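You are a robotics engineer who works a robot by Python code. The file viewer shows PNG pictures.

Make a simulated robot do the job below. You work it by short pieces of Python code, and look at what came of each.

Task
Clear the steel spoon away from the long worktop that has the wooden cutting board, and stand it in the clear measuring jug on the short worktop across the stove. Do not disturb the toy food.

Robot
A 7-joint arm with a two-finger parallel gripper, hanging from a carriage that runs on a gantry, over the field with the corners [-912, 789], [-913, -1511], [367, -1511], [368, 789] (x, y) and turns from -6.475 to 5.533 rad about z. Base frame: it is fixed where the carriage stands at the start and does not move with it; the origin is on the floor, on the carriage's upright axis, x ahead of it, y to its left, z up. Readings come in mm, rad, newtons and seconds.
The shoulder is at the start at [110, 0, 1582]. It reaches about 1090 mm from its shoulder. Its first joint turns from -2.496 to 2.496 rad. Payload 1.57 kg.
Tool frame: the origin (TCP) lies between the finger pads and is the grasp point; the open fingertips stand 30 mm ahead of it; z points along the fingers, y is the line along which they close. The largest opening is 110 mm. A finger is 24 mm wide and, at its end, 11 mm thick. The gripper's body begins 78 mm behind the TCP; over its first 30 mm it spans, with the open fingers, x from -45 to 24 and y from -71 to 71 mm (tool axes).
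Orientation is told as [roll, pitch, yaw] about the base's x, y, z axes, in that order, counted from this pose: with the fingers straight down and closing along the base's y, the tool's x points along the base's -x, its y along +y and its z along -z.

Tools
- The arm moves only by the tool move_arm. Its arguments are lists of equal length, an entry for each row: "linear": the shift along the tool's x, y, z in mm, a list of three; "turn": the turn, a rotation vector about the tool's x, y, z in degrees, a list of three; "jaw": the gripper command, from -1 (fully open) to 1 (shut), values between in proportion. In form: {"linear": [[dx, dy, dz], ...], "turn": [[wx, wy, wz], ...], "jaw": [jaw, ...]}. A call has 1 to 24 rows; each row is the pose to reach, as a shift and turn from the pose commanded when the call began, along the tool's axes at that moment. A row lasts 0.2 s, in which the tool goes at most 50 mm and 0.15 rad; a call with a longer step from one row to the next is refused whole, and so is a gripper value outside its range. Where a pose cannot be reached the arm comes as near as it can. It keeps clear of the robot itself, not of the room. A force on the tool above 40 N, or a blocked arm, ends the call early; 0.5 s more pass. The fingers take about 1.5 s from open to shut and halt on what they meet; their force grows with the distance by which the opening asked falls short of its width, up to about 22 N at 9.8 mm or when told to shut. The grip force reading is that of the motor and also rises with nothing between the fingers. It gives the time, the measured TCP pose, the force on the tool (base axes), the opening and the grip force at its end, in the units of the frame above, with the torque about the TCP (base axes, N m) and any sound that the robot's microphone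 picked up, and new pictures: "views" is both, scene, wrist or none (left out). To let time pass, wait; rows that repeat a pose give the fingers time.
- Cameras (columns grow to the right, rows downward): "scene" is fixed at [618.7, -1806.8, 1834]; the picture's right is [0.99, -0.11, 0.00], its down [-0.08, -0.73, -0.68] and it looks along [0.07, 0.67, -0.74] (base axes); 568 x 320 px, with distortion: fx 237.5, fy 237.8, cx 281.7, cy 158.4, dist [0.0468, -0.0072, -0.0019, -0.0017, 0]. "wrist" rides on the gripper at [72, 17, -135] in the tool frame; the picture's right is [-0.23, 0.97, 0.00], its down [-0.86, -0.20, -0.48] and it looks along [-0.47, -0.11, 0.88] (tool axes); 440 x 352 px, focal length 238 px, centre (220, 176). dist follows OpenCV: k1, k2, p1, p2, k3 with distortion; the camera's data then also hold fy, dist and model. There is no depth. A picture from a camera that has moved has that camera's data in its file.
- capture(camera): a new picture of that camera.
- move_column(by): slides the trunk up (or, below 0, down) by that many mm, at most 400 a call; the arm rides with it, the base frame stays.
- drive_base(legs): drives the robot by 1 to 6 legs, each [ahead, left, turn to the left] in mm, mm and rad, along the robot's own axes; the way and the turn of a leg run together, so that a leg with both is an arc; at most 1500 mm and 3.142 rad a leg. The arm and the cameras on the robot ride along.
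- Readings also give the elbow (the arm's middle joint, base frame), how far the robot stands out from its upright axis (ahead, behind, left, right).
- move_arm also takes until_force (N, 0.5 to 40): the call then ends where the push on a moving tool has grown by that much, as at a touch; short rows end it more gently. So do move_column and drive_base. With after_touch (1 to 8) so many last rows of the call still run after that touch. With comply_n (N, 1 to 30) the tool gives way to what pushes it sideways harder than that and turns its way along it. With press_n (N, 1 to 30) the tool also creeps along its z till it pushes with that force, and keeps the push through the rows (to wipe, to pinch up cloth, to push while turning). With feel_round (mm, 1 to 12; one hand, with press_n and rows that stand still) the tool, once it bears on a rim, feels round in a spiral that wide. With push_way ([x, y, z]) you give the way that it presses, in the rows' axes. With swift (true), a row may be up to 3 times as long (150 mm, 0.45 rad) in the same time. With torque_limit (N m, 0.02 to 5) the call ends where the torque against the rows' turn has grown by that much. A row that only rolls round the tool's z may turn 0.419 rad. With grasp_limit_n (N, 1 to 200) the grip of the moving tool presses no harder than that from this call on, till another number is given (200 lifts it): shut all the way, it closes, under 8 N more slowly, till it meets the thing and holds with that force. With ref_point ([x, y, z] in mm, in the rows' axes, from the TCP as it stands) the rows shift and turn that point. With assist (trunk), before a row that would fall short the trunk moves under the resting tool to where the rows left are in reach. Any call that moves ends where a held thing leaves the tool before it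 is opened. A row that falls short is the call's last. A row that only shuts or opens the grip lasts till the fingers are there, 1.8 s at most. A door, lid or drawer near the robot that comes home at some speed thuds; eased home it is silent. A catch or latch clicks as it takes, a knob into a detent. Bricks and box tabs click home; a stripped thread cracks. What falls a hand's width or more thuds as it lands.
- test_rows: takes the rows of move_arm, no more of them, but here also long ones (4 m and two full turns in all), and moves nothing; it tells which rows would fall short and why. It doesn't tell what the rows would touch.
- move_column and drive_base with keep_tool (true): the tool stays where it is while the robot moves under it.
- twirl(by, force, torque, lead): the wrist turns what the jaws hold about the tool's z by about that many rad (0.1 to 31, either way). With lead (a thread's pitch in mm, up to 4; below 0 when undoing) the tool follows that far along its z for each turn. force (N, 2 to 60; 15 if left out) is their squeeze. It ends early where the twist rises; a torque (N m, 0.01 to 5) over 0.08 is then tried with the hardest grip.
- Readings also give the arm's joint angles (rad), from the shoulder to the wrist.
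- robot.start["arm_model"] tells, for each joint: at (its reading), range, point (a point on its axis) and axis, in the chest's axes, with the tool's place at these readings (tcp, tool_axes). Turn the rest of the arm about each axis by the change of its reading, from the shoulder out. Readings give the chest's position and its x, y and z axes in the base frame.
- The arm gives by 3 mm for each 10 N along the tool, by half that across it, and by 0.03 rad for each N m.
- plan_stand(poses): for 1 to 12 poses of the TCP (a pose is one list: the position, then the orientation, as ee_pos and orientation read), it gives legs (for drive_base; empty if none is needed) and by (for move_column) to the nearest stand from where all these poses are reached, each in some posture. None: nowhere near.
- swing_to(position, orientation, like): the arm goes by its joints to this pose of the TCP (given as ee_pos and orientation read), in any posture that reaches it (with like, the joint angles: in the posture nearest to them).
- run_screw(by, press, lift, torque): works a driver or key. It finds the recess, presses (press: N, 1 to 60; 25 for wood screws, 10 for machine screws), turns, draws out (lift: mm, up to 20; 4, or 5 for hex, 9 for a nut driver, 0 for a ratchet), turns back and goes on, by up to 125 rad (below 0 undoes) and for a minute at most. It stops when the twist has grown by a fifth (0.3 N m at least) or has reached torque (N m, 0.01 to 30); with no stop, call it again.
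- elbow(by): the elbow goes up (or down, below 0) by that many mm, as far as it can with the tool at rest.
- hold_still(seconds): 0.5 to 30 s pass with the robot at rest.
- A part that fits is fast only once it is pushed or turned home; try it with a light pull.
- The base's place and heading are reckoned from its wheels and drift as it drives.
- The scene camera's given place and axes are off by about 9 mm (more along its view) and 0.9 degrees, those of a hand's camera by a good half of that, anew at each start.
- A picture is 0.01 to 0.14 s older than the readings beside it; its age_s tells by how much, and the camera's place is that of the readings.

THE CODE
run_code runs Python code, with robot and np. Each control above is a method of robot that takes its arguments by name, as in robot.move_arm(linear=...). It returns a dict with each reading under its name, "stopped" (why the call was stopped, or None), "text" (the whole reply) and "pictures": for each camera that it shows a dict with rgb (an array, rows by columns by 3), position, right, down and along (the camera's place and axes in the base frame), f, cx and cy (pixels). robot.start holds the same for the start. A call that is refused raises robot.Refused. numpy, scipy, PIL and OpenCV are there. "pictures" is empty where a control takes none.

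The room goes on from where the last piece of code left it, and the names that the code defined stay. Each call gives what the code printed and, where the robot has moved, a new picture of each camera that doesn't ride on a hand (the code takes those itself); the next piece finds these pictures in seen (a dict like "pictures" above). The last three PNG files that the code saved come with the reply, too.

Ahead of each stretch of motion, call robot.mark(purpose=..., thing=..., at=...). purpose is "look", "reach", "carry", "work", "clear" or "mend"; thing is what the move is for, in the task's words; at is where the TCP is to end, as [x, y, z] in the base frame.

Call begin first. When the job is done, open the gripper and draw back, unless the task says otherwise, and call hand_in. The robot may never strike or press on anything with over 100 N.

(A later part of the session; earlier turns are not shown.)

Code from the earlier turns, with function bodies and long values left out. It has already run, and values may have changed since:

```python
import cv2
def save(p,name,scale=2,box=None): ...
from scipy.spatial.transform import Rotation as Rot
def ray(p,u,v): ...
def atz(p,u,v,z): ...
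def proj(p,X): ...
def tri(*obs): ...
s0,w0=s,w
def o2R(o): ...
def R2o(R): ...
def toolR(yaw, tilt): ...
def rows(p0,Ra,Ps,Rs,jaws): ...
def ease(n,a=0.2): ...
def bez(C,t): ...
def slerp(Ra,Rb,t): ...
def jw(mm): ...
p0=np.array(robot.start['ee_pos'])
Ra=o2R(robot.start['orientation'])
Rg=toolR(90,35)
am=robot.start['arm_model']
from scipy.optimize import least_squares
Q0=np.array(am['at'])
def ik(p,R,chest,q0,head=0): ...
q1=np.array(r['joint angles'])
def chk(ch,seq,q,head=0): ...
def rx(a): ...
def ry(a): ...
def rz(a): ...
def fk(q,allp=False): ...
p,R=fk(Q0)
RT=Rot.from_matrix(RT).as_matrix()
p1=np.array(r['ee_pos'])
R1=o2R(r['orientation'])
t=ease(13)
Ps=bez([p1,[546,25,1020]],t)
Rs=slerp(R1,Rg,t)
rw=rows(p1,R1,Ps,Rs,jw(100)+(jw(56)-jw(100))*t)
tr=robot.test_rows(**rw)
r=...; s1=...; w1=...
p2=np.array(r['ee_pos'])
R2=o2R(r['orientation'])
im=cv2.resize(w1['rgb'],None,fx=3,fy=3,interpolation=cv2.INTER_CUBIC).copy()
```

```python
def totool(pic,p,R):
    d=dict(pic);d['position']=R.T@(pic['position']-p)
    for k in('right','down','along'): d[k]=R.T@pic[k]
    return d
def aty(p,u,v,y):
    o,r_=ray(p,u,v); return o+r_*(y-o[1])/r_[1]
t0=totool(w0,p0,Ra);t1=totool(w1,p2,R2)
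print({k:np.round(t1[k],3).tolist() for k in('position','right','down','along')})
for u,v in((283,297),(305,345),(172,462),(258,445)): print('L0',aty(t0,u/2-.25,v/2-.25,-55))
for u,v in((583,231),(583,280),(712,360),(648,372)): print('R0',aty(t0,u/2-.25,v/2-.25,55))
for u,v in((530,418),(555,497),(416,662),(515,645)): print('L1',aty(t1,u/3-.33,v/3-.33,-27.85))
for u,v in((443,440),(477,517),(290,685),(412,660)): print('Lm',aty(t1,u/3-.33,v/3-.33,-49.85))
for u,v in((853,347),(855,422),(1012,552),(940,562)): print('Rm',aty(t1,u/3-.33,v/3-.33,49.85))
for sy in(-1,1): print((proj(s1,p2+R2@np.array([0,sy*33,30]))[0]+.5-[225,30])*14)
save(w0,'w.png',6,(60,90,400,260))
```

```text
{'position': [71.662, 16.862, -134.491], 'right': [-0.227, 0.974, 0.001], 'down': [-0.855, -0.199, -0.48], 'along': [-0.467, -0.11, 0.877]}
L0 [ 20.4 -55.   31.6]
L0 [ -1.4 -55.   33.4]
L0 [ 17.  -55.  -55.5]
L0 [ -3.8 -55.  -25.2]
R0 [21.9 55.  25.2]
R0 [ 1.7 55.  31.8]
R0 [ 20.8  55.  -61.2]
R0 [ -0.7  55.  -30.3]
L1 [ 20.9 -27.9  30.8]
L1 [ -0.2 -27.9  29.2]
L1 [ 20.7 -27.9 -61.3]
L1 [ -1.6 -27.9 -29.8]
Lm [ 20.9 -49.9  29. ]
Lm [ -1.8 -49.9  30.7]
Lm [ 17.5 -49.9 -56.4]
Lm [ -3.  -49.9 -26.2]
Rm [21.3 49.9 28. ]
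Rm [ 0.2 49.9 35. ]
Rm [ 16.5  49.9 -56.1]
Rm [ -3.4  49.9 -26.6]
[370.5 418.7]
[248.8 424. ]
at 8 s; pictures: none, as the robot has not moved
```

```python
for y in (66,68,71):
    print(y,aty(t1,118/3-.33,722/3-.33,-y),aty(t1,1152/3-.33,527/3-.33,y),aty(t1,0,845/3-.33,-y),aty(t1,1303/3-.33,655/3-.33,y))
def atx(p,u,v,x):
    o,r_=ray(p,u,v); return o+r_*(x-o[0])/r_[0]
for x in (24,30,34):
    print(x,[atx(t1,u/3-.33,v/3-.33,x) for u,v in((118,722),(1152,527),(0,845),(1303,655))])
# worktop edge from two wrist views
for z in (890,900,910): print(z,atz(w0,224,186,z),atz(w0,439,142,z),atz(w1,790/3,360/3,z),atz(w1,775/3,360/3,z))
save(w0,'w.png',6,(200,100,440,230))
save(w1,'a.png',8,(150,0,290,150))
```

```text
66 [ 23.6 -66.  -66. ] [ 17.2  66.  -57.4] [ 23.8 -66.  -84.4] [ 16.4  66.  -81.1]
68 [ 22.4 -68.  -64.4] [ 15.   68.  -54.3] [ 22.6 -68.  -83.2] [ 14.1  68.  -79. ]
71 [ 20.7 -71.  -61.9] [ 11.7  71.  -49.6] [ 20.9 -71.  -81.4] [ 10.8  71.  -75.7]
24 [array([ 24. , -65.3, -66.6]), array([ 24. ,  59.9, -67. ]), array([ 24. , -65.7, -84.6]), array([ 24. ,  59.2, -88.5])]
30 [array([ 30. , -54.9, -75.2]), array([ 30. ,  54.5, -75.5]), array([ 30. , -55.3, -90.9]), array([ 30. ,  53.9, -94.3])]
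34 [array([ 34. , -48. , -80.9]), array([ 34. ,  50.9, -81.2]), array([ 34. , -48.4, -95.1]), array([ 34. ,  50.3, -98.1])]
890 [ 502.6 -557.8  890. ] [ 501.3 -318.4  890. ] [495.6 -46.1 890. ] [501.3 -47.5 890. ]
900 [ 496.7 -556.6  900. ] [ 495.5 -327.   900. ] [496.7 -42.9 900. ] [502.3 -44.2 900. ]
910 [ 490.8 -555.5  910. ] [ 489.6 -335.7  910. ] [497.9 -39.7 910. ] [503.2 -40.9 910. ]
at 8 s; pictures: w.png, a.png
```

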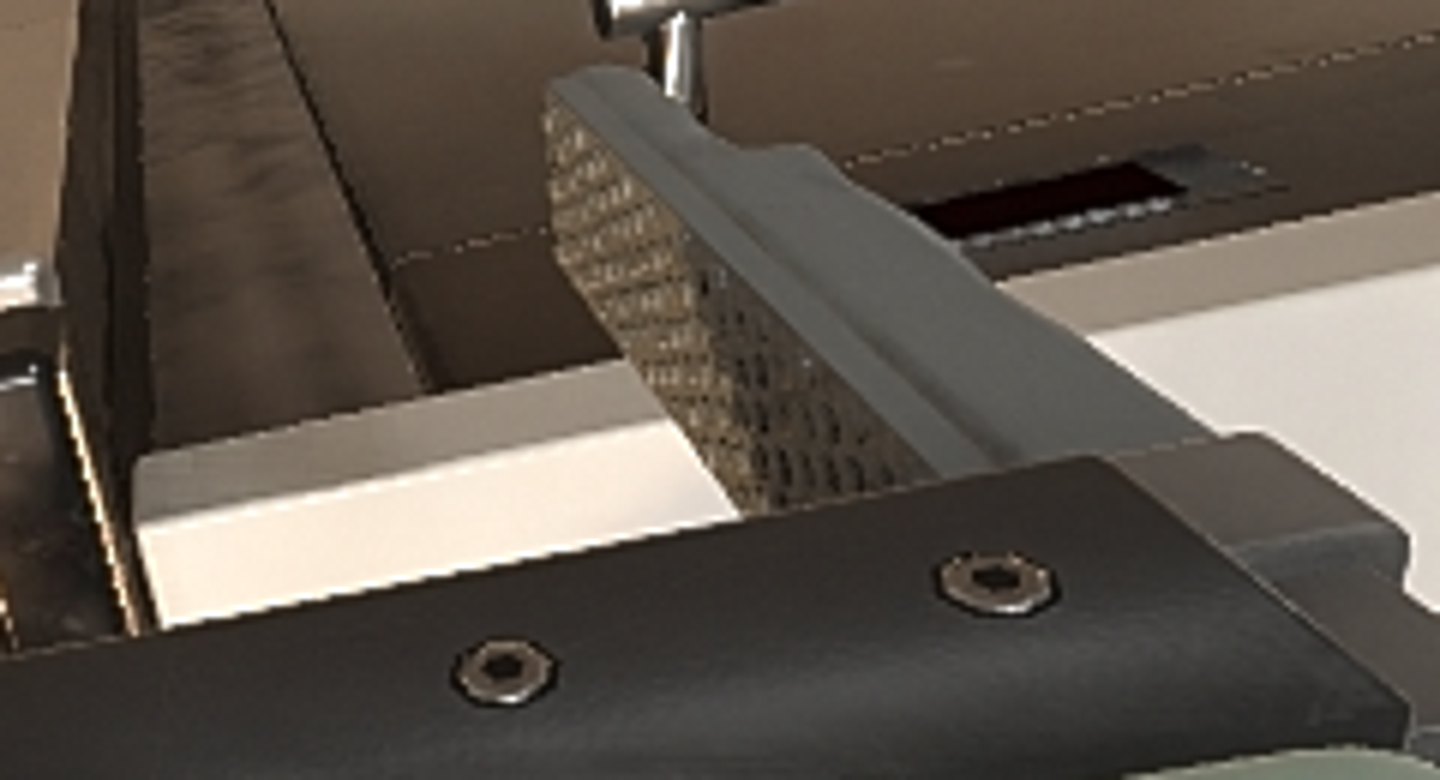

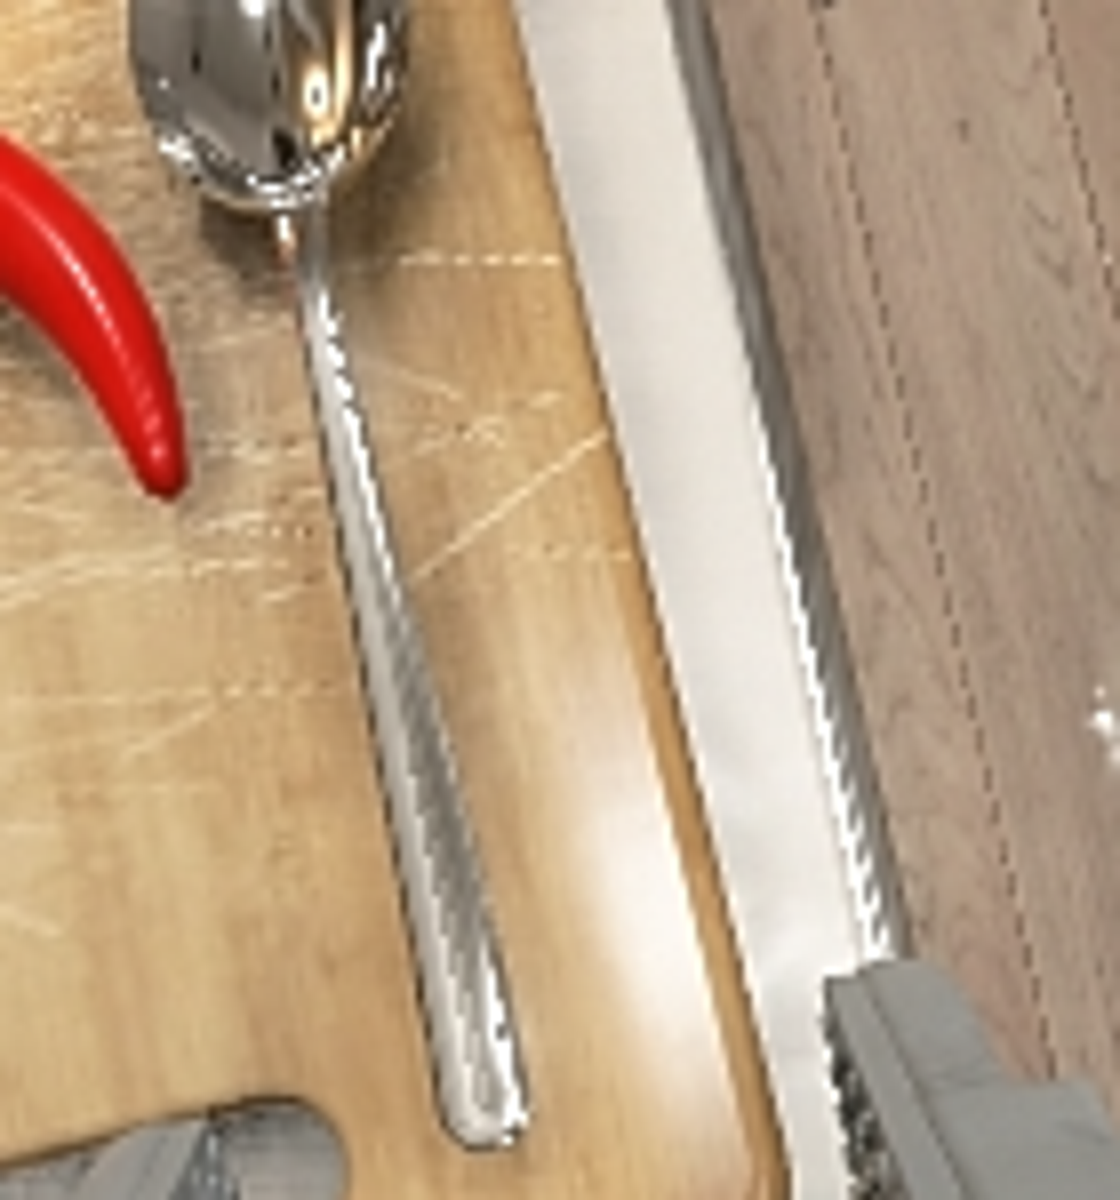

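```python
def cur(r): return np.array(r['ee_pos']),o2R(r['orientation'])
CAMOFF=np.array([-9.5,0,0])
def corr(pic,R):
    d=dict(pic);d['position']=pic['position']+R@CAMOFF;return d
pc,Rc=np.array([546,25,1020.]),Rg   # commanded pose
Rg2=toolR(90.9,35)
t=ease(5,0.3);tgt=np.array([559.5,-50,983])
rw=rows(pc,Rc,bez([pc,[558,-30,1010],tgt],t),slerp(Rc,Rg2,t),jw(56)+(jw(36)-jw(56))*t)
robot.mark(purpose='reach',thing='steel spoon',at=[559,-54,954])
r=robot.move_arm(**rw);print(r['text'])
pc,Rc=tgt,Rg2
c=robot.capture(camera='wrist');w2=c['pictures']['wrist'];p3,R3=cur(r)
save(w2,'w.png',3)
```

```text
time_s: 11.0
ee_pos: [556.6, -45.6, 986.9]
orientation: [-0.005, 0.61, 1.584]
force: [-0.8, -0.6, 0.8]
torque: [0.07, 0.03, -0.03]
gripper_width: 34.8
gripper_force: 0.1
joint angles: [0.627, 0.456, -0.003, -0.037, -0.62, -0.307, -1.895]
elbow: [401.1, 232.4, 1306.0]
out of reach, approached as far as the arm can: row 5 (row 5: the arm can't take that pose from this posture; short by 5.0 mm and 0.0 rad)
joints allow a turn about the tool's z of: [4.887, -1.047]
trunk travel left (down, up): [-515.0, 80.0]
robot x, y, heading: [-83.5, 502.9, -0.001]
stands out: [694.0, 140.0, 106.0, 577.0]
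chest position: [-81.3, 501.5, 1497.1]
chest axes: [[1.0, 0.0029, 0.0001], [-0.0029, 1.0, 0.0], [-0.0001, 0.0, 1.0]]
at 11 s; pictures: scene, w.png
```

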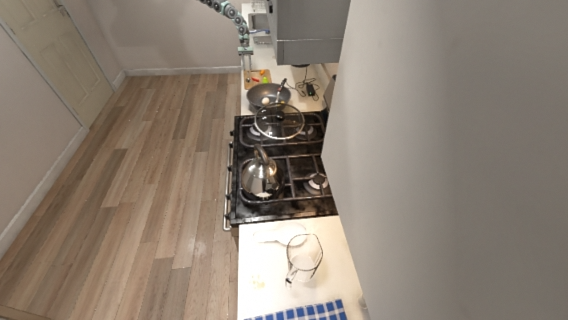

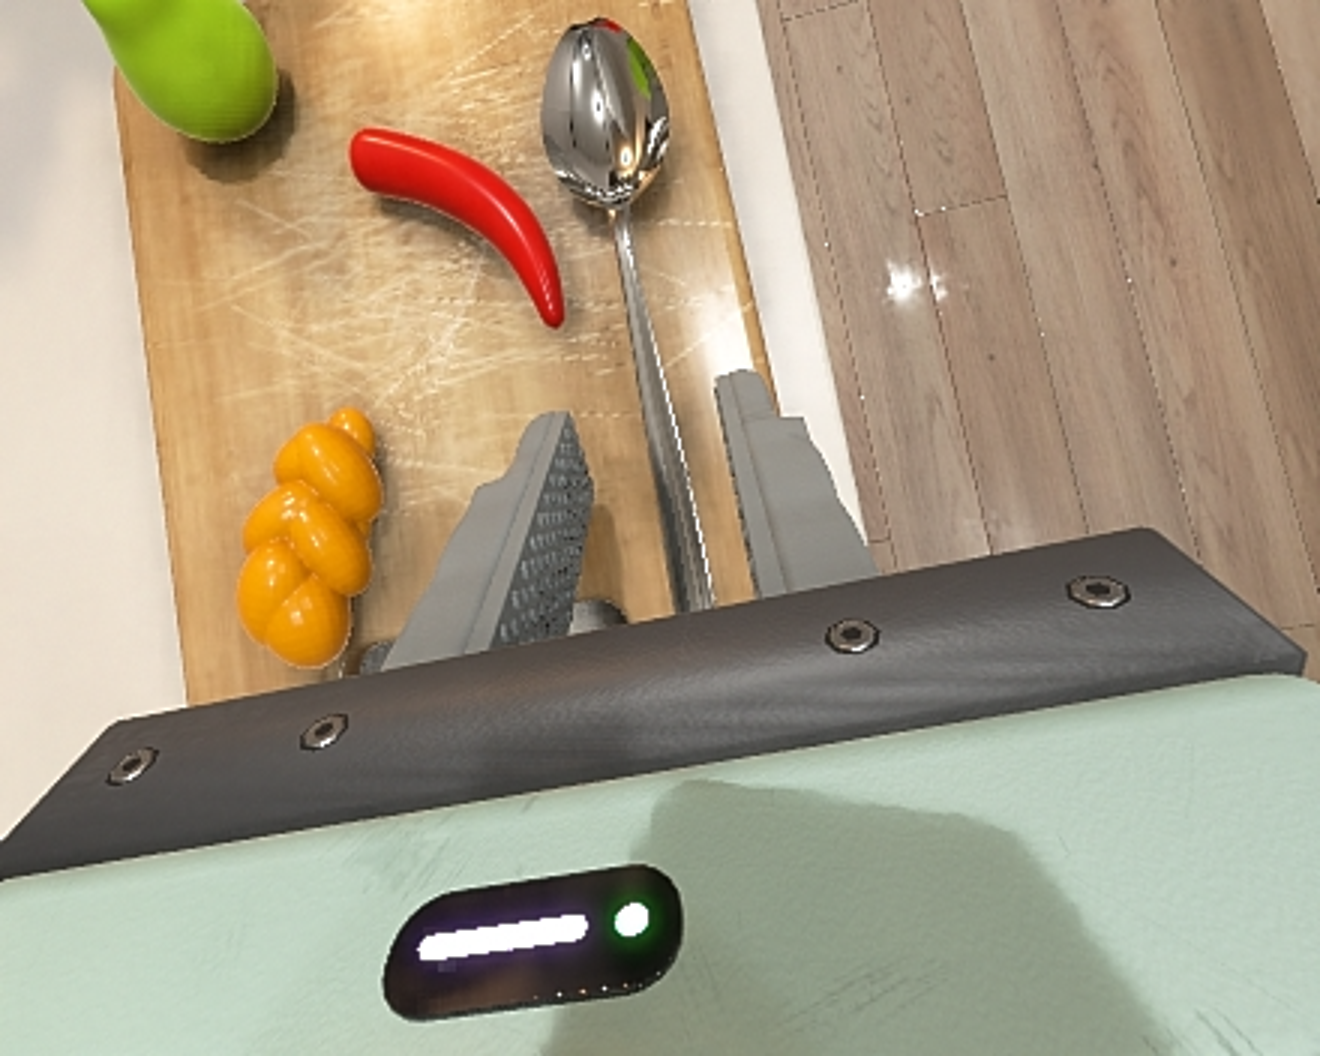

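```python
c1=corr(w1,R2);c2=corr(w2,R3)
def ortho(pic,z,x0=510,x1=740,y0=-260,y1=20,res=0.5):
    xs=np.arange(x0,x1,res);ys=np.arange(y0,y1,res);X,Y=np.meshgrid(xs,ys)
    P=np.stack([X.ravel(),Y.ravel(),np.full(X.size,z)],1)-pic['position']
    d=P@pic['along'];u=pic['cx']+pic['f']*(P@pic['right'])/d;v=pic['cy']+pic['f']*(P@pic['down'])/d
    return cv2.remap(pic['rgb'],u.reshape(X.shape).astype('f4'),v.reshape(X.shape).astype('f4'),cv2.INTER_CUBIC)
def hp(a):
    g=a[...,2].astype('f4');return cv2.GaussianBlur(g,(0,0),1.5)-cv2.GaussianBlur(g,(0,0),8)
for box in ((580,640,-110,-45),(610,700,-150,-120),(570,600,-105,-45)):
    sc=[(np.corrcoef(hp(ortho(c1,z,*box)).ravel(),hp(ortho(c2,z,*box)).ravel())[0,1],z) for z in np.arange(895,945,1.)]
    print(box,max(sc))
f3=lambda pic,u,v:(pic,u/3-.33,v/3-.33)
print('chilli',tri(f3(c1,513,185),f3(c2,555,327)))
print('neck',tri(f3(c1,555,80),f3(c2,613,210)))
print('slot',tri(f3(c1,550,411),f3(c2,590,600)))
for z in(920,930): print(z,atz(*f3(c2,598,18),z),atz(*f3(c2,695,605),z),atz(*f3(c2,668,460),z),atz(*f3(c2,622,220),z),atz(*f3(c1,634,430),z))
tc=totool(c2,p3,R3)
print(atx(tc,568/3-.33,411/3-.33,11.5),atx(tc,714/3-.33,377/3-.33,11.5))
save(np.hstack([ortho(c1,922),ortho(c2,922)]),'a.png',1.6)
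print(robot.test_rows(linear=[[0,0,0]],turn=[[0,0,0]],jaw=[0])['text'])
print(robot.test_rows(**rows(p3,R3,[p3+[2,0,-5],p3+[2,0,-15],p3+[2,0,-35]],[R3]*3,0))['text'])
```

```text
(580, 640, -110, -45) (np.float64(0.5267925264628558), np.float64(924.0))
(610, 700, -150, -120) (np.float64(0.9521562102866975), np.float64(923.0))
(570, 600, -105, -45) (np.float64(0.3391209072309319), np.float64(924.0))
chilli (array([ 584.3, -111.7,  928.5]), [0.2, 0.2])
neck (array([ 559.6, -135.9,  942.4]), [0.4, 0.4])
slot (array([587.5, -27.7, 922.5]), [1.1, 1.1])
920 [ 555.4 -216.9  920. ] [557.9 -20.8 920. ] [558.2 -65.8 920. ] [ 559.3 -145.5  920. ] [558.2 -14.9 920. ]
930 [ 554.6 -207.7  930. ] [557.  -20.7 930. ] [557.3 -63.6 930. ] [ 558.3 -139.6  930. ] [556.9 -12.1 930. ]
[ 11.5 -18.6  29.8] [11.5 17.5 30.5]
every row is in reach
would fall short: row 1, 2, 3 (row 1: the arm can't take that pose from this posture; short by 5.0 mm and 0.0 rad; the last pose is in reach with the trunk moved by -50.0 mm; with assist the robot looks for a place from which the rows are in reach)
at 11 s; pictures: scene, a.png
```

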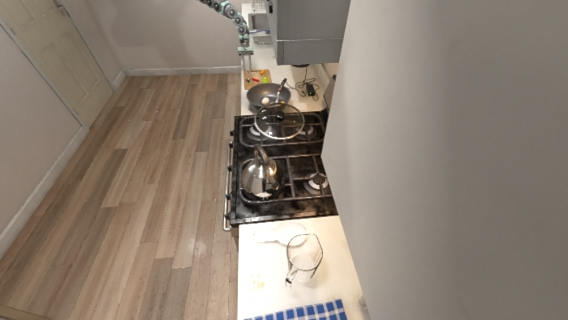

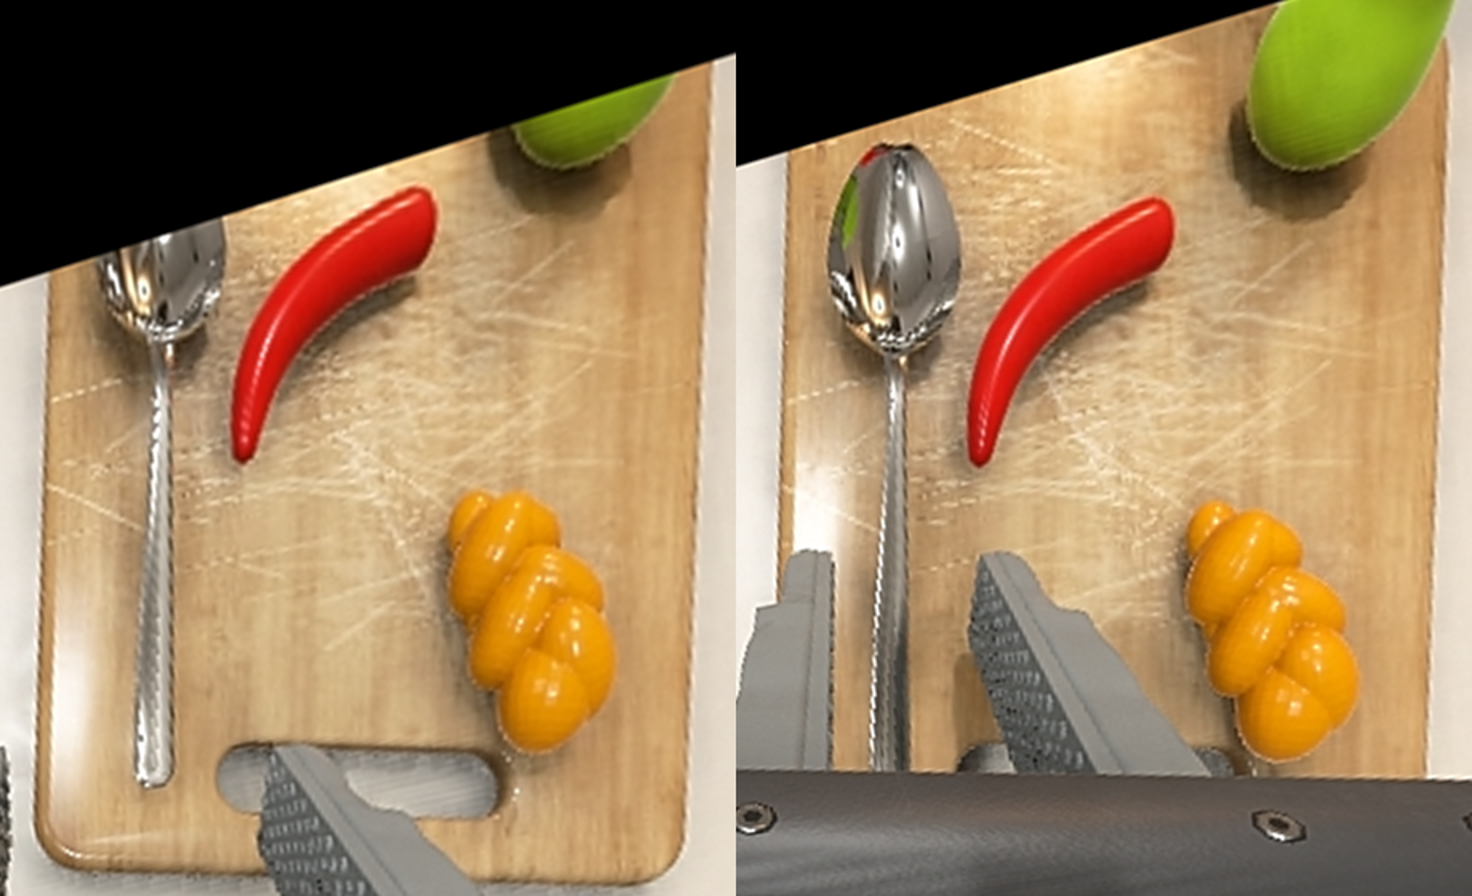

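```python
robot.mark(purpose='reach',thing='steel spoon',at=[556.6,-45.6,954.5])
r=robot.move_column(by=-32.5,until_force=3);print(r['text'])
w3=robot.capture(camera='wrist')['pictures']['wrist'];p4,R4=cur(r);c3=corr(w3,R4)
save(w3,'w.png',3)
for box in ((610,680,-150,-100),(590,640,-125,-90)):
    for ca in (c1,c2):
        sc=[(np.corrcoef(hp(ortho(ca,z,*box)).ravel(),hp(ortho(c3,z,*box)).ravel())[0,1],z) for z in np.arange(910,935,.5)]
        print(box,max(sc))
print('corner',p4+R4@[-12,0,30])
```

```text
time_s: 13.7
ee_pos: [557.0, -47.0, 956.4]
orientation: [-0.003, 0.61, 1.584]
force: [-0.6, 0.1, 1.7]
torque: [0.0, 0.05, -0.04]
gripper_width: 35.3
gripper_force: 0.1
joint angles: [0.641, 0.438, -0.012, -0.01, -0.602, -0.325, -1.93]
elbow: [399.3, 236.5, 1264.7]
trunk travel left (down, up): [-483.0, 112.0]
robot x, y, heading: [-83.5, 502.9, -0.001]
stands out: [696.0, 140.0, 106.0, 577.0]
chest position: [-80.7, 502.0, 1467.6]
chest axes: [[1.0, 0.0029, 0.0], [-0.0029, 1.0, -0.0001], [0.0, 0.0001, 1.0]]
(610, 680, -150, -100) (np.float64(0.7699652506990451), np.float64(928.5))
(610, 680, -150, -100) (np.float64(0.9326536987772786), np.float64(914.5))
(590, 640, -125, -90) (np.float64(0.8555251245417084), np.float64(927.5))
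(590, 640, -125, -90) (np.float64(0.9750240709316341), np.float64(912.0))
corner [557.2 -54.3 924.9]
at 14 s; pictures: scene, w.png
```

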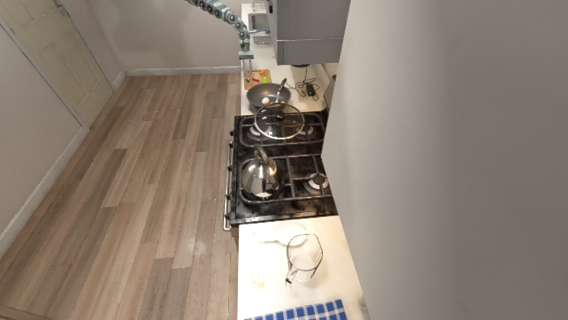

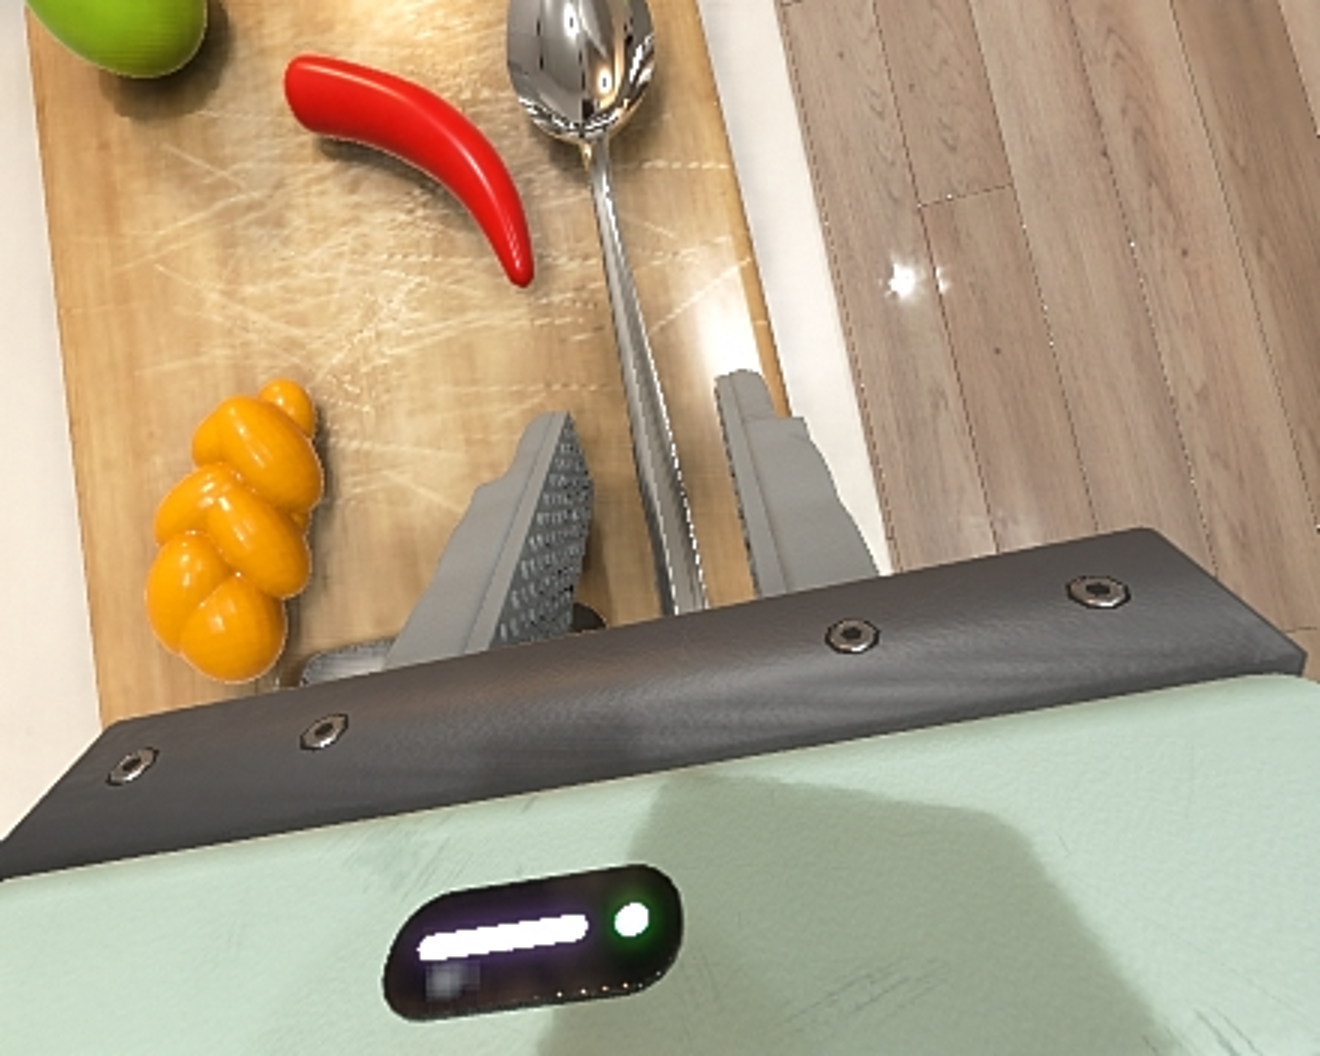

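```python
qs=[[-0.021,0.555,0.405,-0.168,-0.834,-0.223,-1.775],[0.627,0.456,-0.003,-0.037,-0.62,-0.307,-1.895],r['joint angles']]
for q in qs: print(fk(q)[0])
def matches(ca,cb,z=920):
    box=(520,730,-200,0);A=hp(ortho(ca,z,*box));B=hp(ortho(cb,z,*box));out=[]
    for y in range(30,370,14):
        for x in range(30,390,14):
            X,Y=box[0]+x*.5,box[2]+y*.5
            ok=(598<X<712 and -135<Y<-112) or (578<X<640 and -100<Y<-88) or (620<X<640 and -100<Y<-70) or (655<X<712 and -170<Y<-130) or (530<X<545 and -135<Y<-112)
            if not ok: continue
            m=cv2.matchTemplate(B[y-28:y+28,x-28:x+28],A[y-16:y+16,x-16:x+16],cv2.TM_CCOEFF_NORMED)
            m2=cv2.resize(m,None,fx=5,fy=5,interpolation=cv2.INTER_CUBIC);_,v,_,l=cv2.minMaxLoc(m2)
            if v>.8:
                d=(np.array(l)-2)/5-12
                out.append((proj(ca,[X,Y,z])[0],proj(cb,[X+d[0]*.5,Y+d[1]*.5,z])[0]))
    return out
for na,ca,cb in (('12',c1,c2),('13',c1,c3),('23',c2,c3)):
    M=matches(ca,cb)
    def f(x):
        b=dict(cb);Q=Rot.from_rotvec(x[4:7]*1e-3).as_matrix();b['position']=cb['position']+x[1:4]
        for k in('right','down','along'): b[k]=Q@cb[k]
        P=np.array([atz(ca,*a,x[0]) for a,_ in M])
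        return np.r_[((proj(b,P)-np.array([m[1] for m in M]))/.3).ravel(),x[1:4]/1.2,x[4:7]/3]
    so=least_squares(f,np.r_[920,np.zeros(6)],loss='soft_l1',diff_step=None)
    print(na,len(M),so.x,np.sqrt(np.linalg.inv(so.jac.T@so.jac)[0,0]))
save(w3,'w.png',8,(150,100,300,230))
```

```text
[ 624.4 -476.5 -476.7]
[ 636.4 -550.7 -507.2]
[ 633.9 -550.  -511.4]
12 94 [924.   -0.    0.1  -0.2  -1.2   2.    2.4] 3.9015259393935073
13 105 [924.2   0.3  -0.6   0.8   0.7   0.8   1.7] 3.8427014691754593
23 104 [914.6   0.9  -0.5   0.    1.1   1.7  -1.2] 8.535199381138018
at 14 s; pictures: w.png
```

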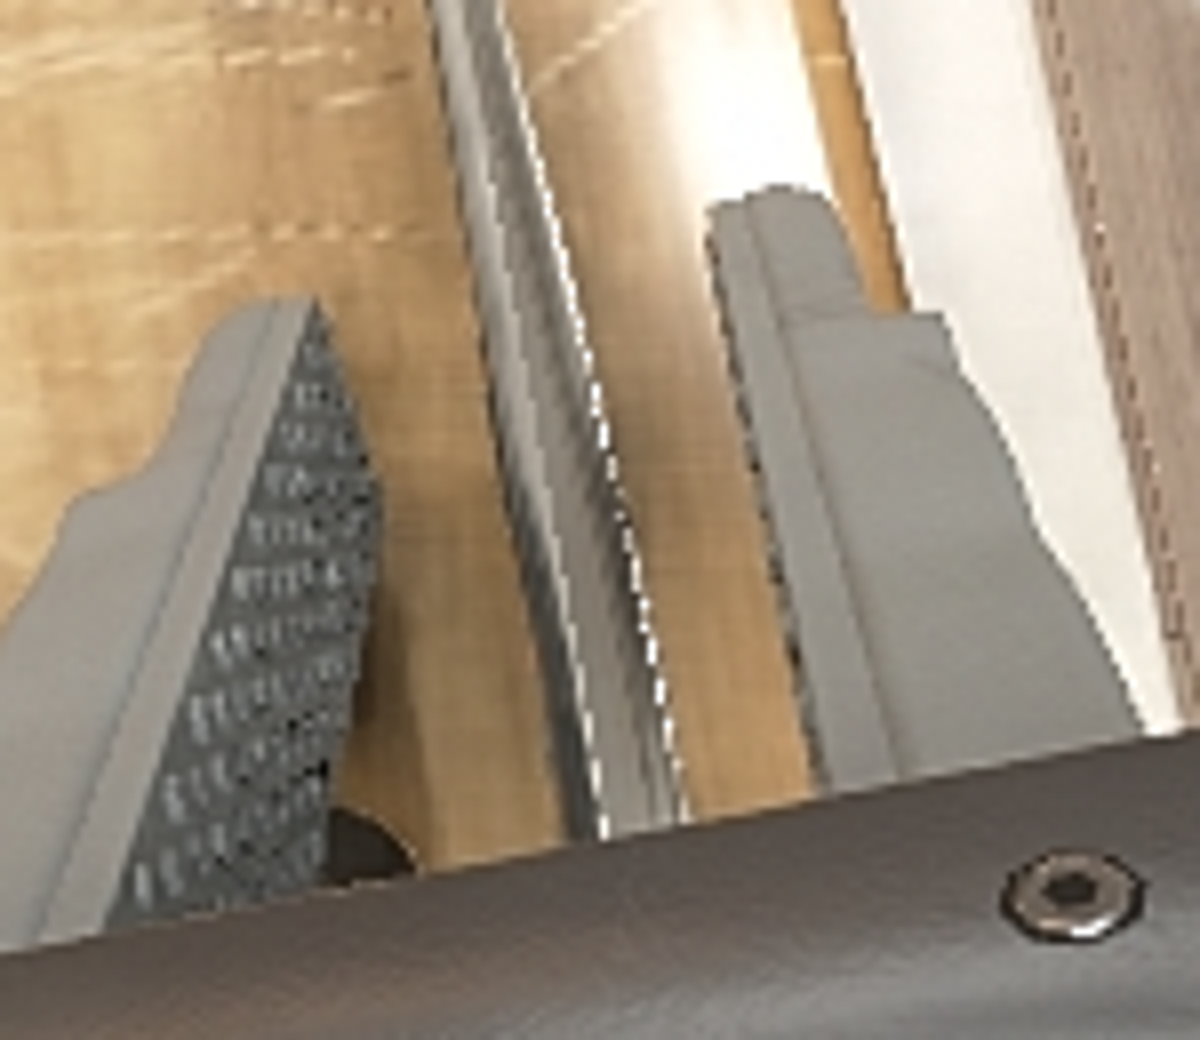

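```python
robot.mark(purpose='reach',thing='steel spoon',at=[557,-47,950])
r=robot.move_column(by=-8,until_force=2.5);print(r['text'])
w4=robot.capture(camera='wrist')['pictures']['wrist']
save(w4,'w.png',8,(150,100,300,230))
```

```text
time_s: 14.6
ee_pos: [557.2, -46.0, 956.4]
orientation: [-0.003, 0.611, 1.586]
force: [-0.1, 0.4, -0.1]
torque: [0.0, 0.0, -0.03]
gripper_width: 34.9
gripper_force: 0.0
joint angles: [0.648, 0.438, -0.017, -0.009, -0.604, -0.326, -1.93]
elbow: [401.4, 235.3, 1263.4]
trunk travel left (down, up): [-485.0, 110.0]
robot x, y, heading: [-83.5, 502.9, -0.001]
stands out: [696.0, 140.0, 106.0, 577.0]
chest position: [-82.1, 500.7, 1465.5]
chest axes: [[1.0, 0.003, 0.0], [-0.003, 1.0, 0.0], [0.0, 0.0, 1.0]]
stopped: the force on the tool changed by as much as was asked; the commanded pose is now the measured one
at 15 s; pictures: scene, w.png
```

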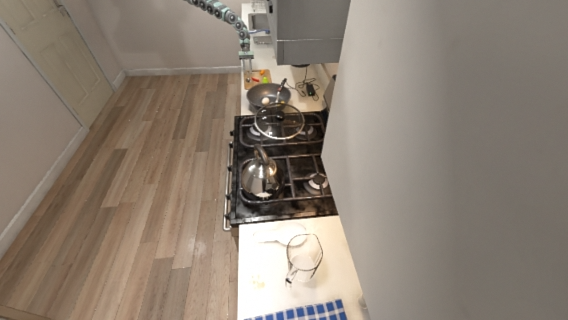

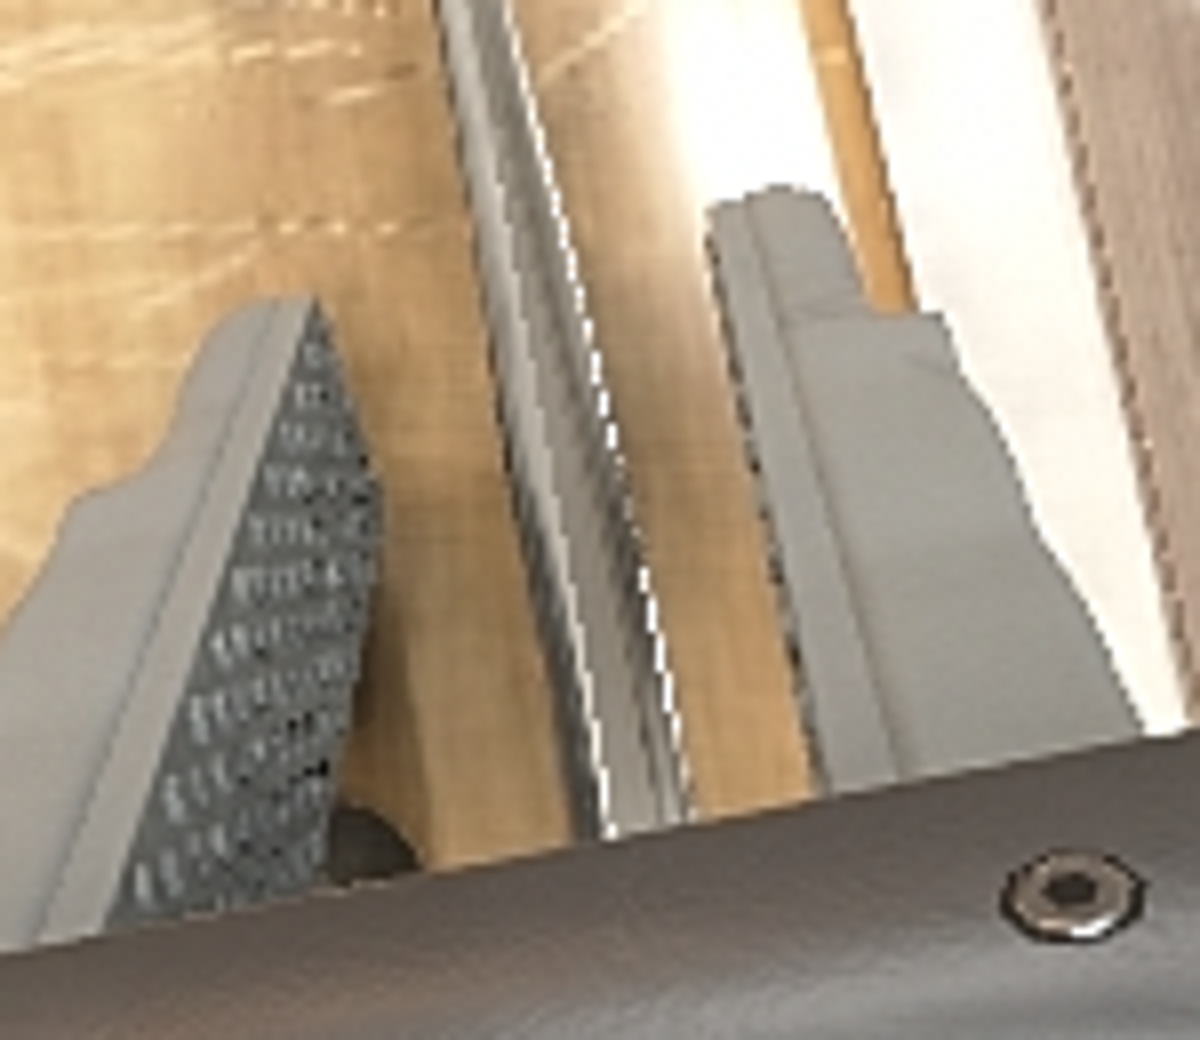

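```python
r=robot.move_arm(linear=[[0,0,0]],turn=[[0,0,0]],jaw=[1]);print(r['text'])
w5=robot.capture(camera='wrist')['pictures']['wrist'];p5,R5=cur(r)
save(w5,'w.png',3)
```

```text
time_s: 16.2
ee_pos: [557.8, -47.9, 955.9]
orientation: [-0.008, 0.612, 1.584]
force: [1.5, -1.4, 4.2]
mean force: [0.17, -0.17, 0.88]
torque: [-0.07, -0.01, 0.0]
gripper_width: 10.4
gripper_force: 21.7
joint angles: [0.613, 0.456, 0.005, -0.038, -0.614, -0.305, -1.901]
elbow: [402.5, 235.5, 1271.7]
joints allow a turn about the tool's z of: [4.887, -1.047]
trunk travel left (down, up): [-485.0, 110.0]
robot x, y, heading: [-83.5, 502.9, -0.001]
stands out: [695.0, 140.0, 105.0, 578.0]
chest position: [-81.9, 500.4, 1465.4]
chest axes: [[1.0, 0.0028, 0.0004], [-0.0028, 1.0, -0.0005], [-0.0004, 0.0005, 1.0]]
at 16 s; pictures: scene, w.png
```

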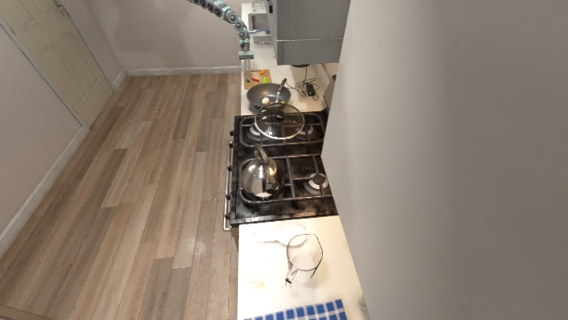

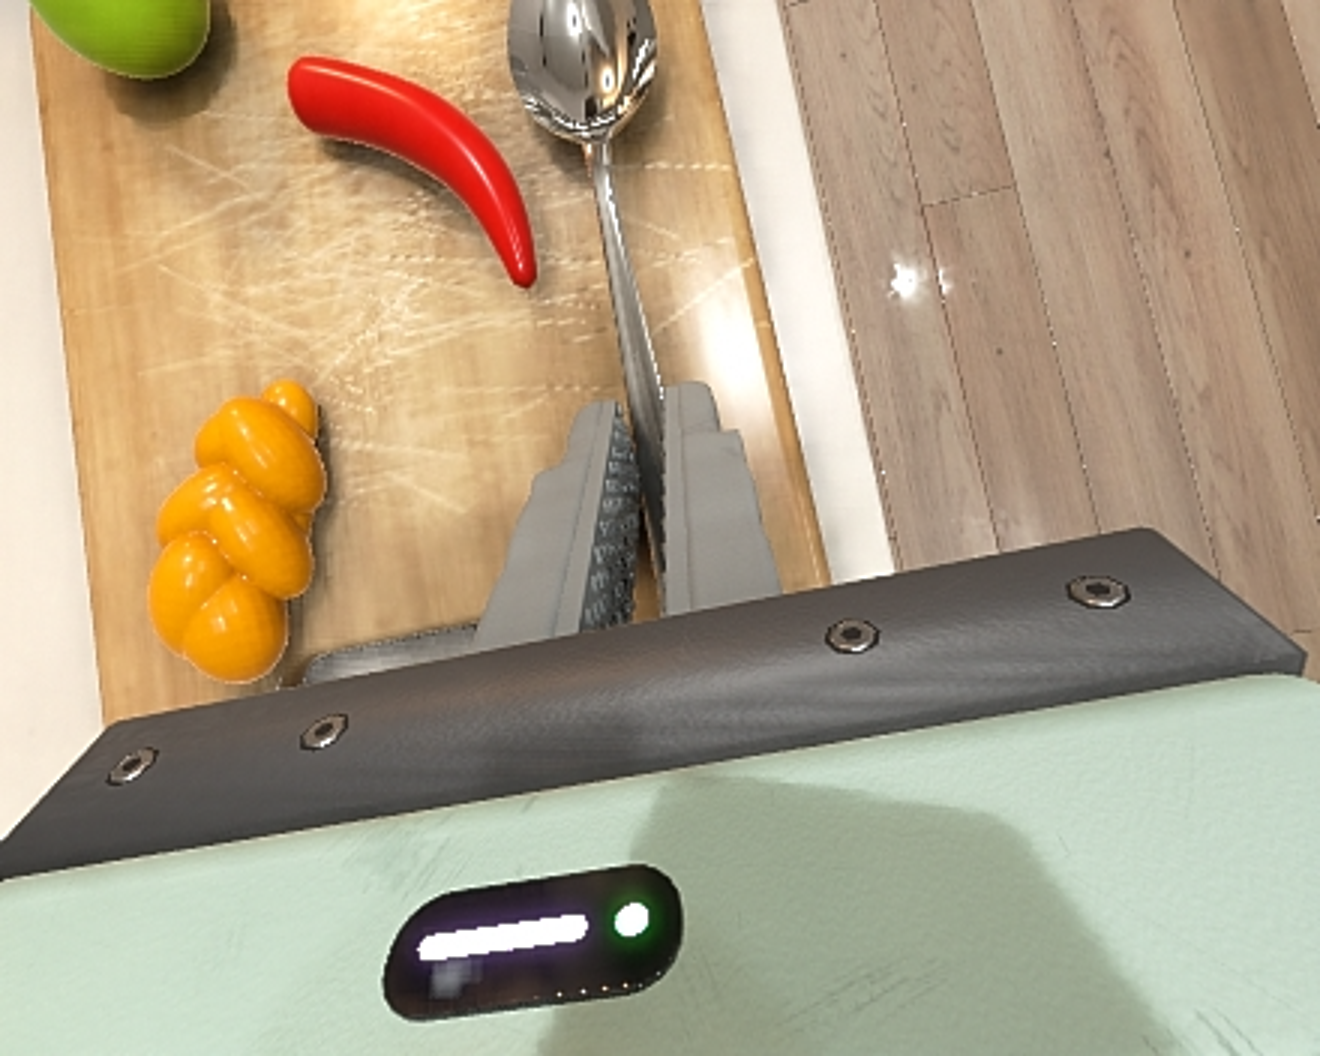

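```python
TIP=np.array([116.5,0,107]);END=np.array([-45.,0,5])
Rp=toolR(-30,-42)
q5=np.array(r['joint angles']);ch=np.array(r['chest position'])
def liftpath(E,n=24):
    t=ease(n,0.15)
    Ps=bez([p5,p5+[-5,5,130],[520,-110,1200],E],t)
    k=np.arange(1,n+1);tr_=np.r_[np.zeros(3),ease(n-3,0.12)]
    return Ps,slerp(R5,Rp,tr_)
print(Rot.from_matrix(R5.T@Rp).magnitude())
for E in ([470,-200,1255],[470,-240,1255],[470,-280,1255]):
    Ps,Rs=liftpath(E)
    o,q=chk(ch,list(zip(Ps,Rs)),q5);print(E,o,q.round(2).tolist())
    print(chk(ch,[(np.array(E)-[0,0,d],Rp) for d in(50,100,150,190)],q)[0])
    print(robot.test_rows(**rows(p5,R5,Ps,Rs,1))['text'])
for P,R in zip(Ps,Rs): print(P,P+R@TIP,P+R@[62,17,-135])
```

```text
2.3471582546944343
[470, -200, 1255] [(0, 0.65), (0, 0.65), (0, 0.66), (0, 0.67), (0, 0.66), (0, 0.67), (0, 0.7), (0, 0.73), (0, 0.75), (0, 0.76), (0, 0.78), (0, 0.79), (0, 0.79), (0, 0.8), (0, 0.8), (0, 0.8), (0, 0.8), (0, 0.79), (0, 0.78), (0, 0.77), (0, 0.75), (0, 0.74), (0, 0.73), (0, 0.73)] [1.01, 0.48, 0.11, 0.16, 0.47, -0.5, -0.59]
[(0, 0.69), (0, 0.64), (0, 0.59), (0, 0.59)]
every row is in reach
[470, -240, 1255] [(0, 0.65), (0, 0.65), (0, 0.66), (0, 0.67), (0, 0.67), (0, 0.68), (0, 0.71), (0, 0.73), (0, 0.75), (0, 0.76), (0, 0.77), (0, 0.78), (0, 0.78), (0, 0.77), (0, 0.76), (0, 0.75), (0, 0.76), (0, 0.8), (0, 0.87), (4, 0.89), (7, 0.89), (8, 0.89), (8, 0.89), (9, 0.88)] [1.15, 0.58, 0.02, -0.01, 0.46, -0.38, -0.73]
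[(8, 0.84), (10, 0.79), (16, 0.74), (23, 0.7)]
would fall short: row 20, 21, 22, 23, 24 (row 20: the arm can't take that pose from this posture; short by 9.0 mm and 0.052 rad; no clear posture reaches the last pose from here; it does with the tool turned by [-0.175, 0.105, -0.175] rad about the base axes; with assist the robot looks for a place from which the rows are in reach)
[470, -280, 1255] [(0, 0.65), (0, 0.65), (0, 0.66), (0, 0.67), (0, 0.67), (0, 0.69), (0, 0.71), (0, 0.74), (0, 0.75), (0, 0.76), (0, 0.76), (0, 0.75), (0, 0.74), (0, 0.76), (0, 0.85), (5, 0.87), (10, 0.88), (16, 0.88), (22, 0.88), (28, 0.88), (33, 0.88), (36, 0.88), (37, 0.88), (38, 0.88)] [1.17, 0.58, 0.02, -0.01, 0.48, -0.35, -0.76]
[(38, 0.83), (41, 0.78), (46, 0.74), (53, 0.7)]
would fall short: row 16, 17, 18, 19, 20, 21, 22, 23, 24 (row 16: the arm can't take that pose from this posture; short by 17.0 mm and 0.105 rad; no clear posture reaches the last pose from here; it does with the tool turned by [-0.209, -0.087, -0.122] rad about the base axes; with assist the robot looks for a place from which the rows are in reach)
[557.7 -47.8 958.8] [ 560.6 -204.6  938.1] [ 539.3  -21.3 1104.8]
[557.3 -47.6 967.3] [ 560.2 -204.4  946.7] [ 538.9  -21.2 1113.3]
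[556.4 -47.9 981.6] [ 559.4 -204.7  961. ] [ 538.   -21.4 1127.6]
[ 554.9  -49.2 1001.1] [ 555.2 -205.8  979.2] [ 534.8  -23.6 1147.1]
[ 552.8  -51.9 1021.5] [ 545.5 -207.7  995.3] [ 527.7  -28.9 1167.1]
[ 550.2  -56.  1041.5] [ 531.3 -209.4 1008. ] [ 516.8  -36.4 1186. ]
[ 547.2  -61.6 1061.2] [ 516.8 -211.  1019.1] [ 504.9  -44.7 1203.6]
[ 543.7  -68.6 1080.2] [ 503.  -212.6 1029.1] [ 492.5  -53.6 1219.9]
[ 539.8  -77.  1098.7] [ 490.  -214.4 1038. ] [ 479.8  -62.8 1234.9]
[ 535.5  -86.8 1116.3] [ 478.1 -216.3 1045.8] [ 467.   -72.5 1248.4]
[ 530.9  -97.9 1133. ] [ 467.4 -218.4 1052.6] [ 454.2  -82.5 1260.4]
[ 526.1 -110.3 1148.9] [ 458.  -220.8 1058.5] [ 441.6  -92.8 1271. ]
[ 521.  -123.7 1163.7] [ 450.  -223.5 1063.6] [ 429.5 -103.2 1280.2]
[ 515.7 -138.1 1177.5] [ 443.7 -226.6 1068. ] [ 418.  -113.7 1288. ]
[ 510.3 -153.3 1190.2] [ 438.9 -230.2 1071.8] [ 407.1 -124.3 1294.5]
[ 504.8 -169.4 1202. ] [ 435.8 -234.2 1075.3] [ 397.1 -134.8 1299.9]
[ 499.2 -186.  1212.8] [ 434.3 -238.9 1078.6] [ 388.1 -145.4 1304.3]
[ 493.6 -203.3 1222.7] [ 434.5 -244.3 1081.8] [ 380.1 -156.  1307.8]
[ 487.9 -221.  1231.7] [ 436.2 -250.4 1085.1] [ 373.2 -166.6 1310.6]
[ 482.3 -239.1 1239.8] [ 439.3 -257.6 1088.7] [ 367.4 -177.2 1312.8]
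[ 477.  -256.6 1246.8] [ 444.  -264.8 1092.3] [ 363.  -187.1 1314.2]
[ 473.1 -269.5 1251.5] [ 450.6 -268.8 1094.9] [ 361.1 -192.7 1314. ]
[ 470.8 -277.4 1254.1] [ 455.4 -271.5 1096.8] [ 360.5 -196.  1313.9]
[ 470. -280. 1255.] [ 457.  -272.5 1097.5] [ 360.4 -197.1 1313.8]
at 16 s; pictures: scene
```

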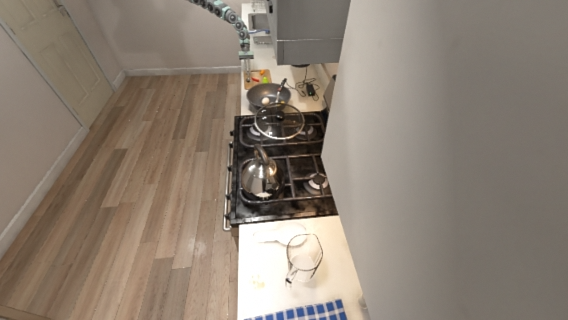

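```python
robot.mark(purpose='carry',thing='steel spoon',at=[557,-48,1016])
t=ease(4,0.3);tgt=p5+[-1,0,60]
r=robot.move_arm(**rows(p5,R5,bez([p5,tgt],t),[R5]*4,1),views='wrist');print(r['text'])
w6=r['pictures']['wrist'];p6,R6=cur(r)
save(w6,'w.png',3)
```

```text
time_s: 17.4
ee_pos: [555.3, -45.2, 1015.7]
orientation: [-0.002, 0.607, 1.586]
force: [-0.7, -0.4, -0.8]
torque: [0.04, 0.0, -0.01]
gripper_width: 10.4
gripper_force: 21.9
joint angles: [0.532, 0.56, 0.068, -0.161, -0.724, -0.253, -1.785]
elbow: [416.6, 226.5, 1365.4]
joints allow a turn about the tool's z of: [5.061, -1.222]
trunk travel left (down, up): [-485.0, 110.0]
robot x, y, heading: [-83.5, 502.9, -0.001]
stands out: [689.0, 140.0, 104.0, 576.0]
chest position: [-82.2, 500.7, 1465.3]
chest axes: [[1.0, 0.003, 0.0], [-0.003, 1.0, 0.0], [0.0, 0.0, 1.0]]
at 17 s; pictures: scene, w.png
```

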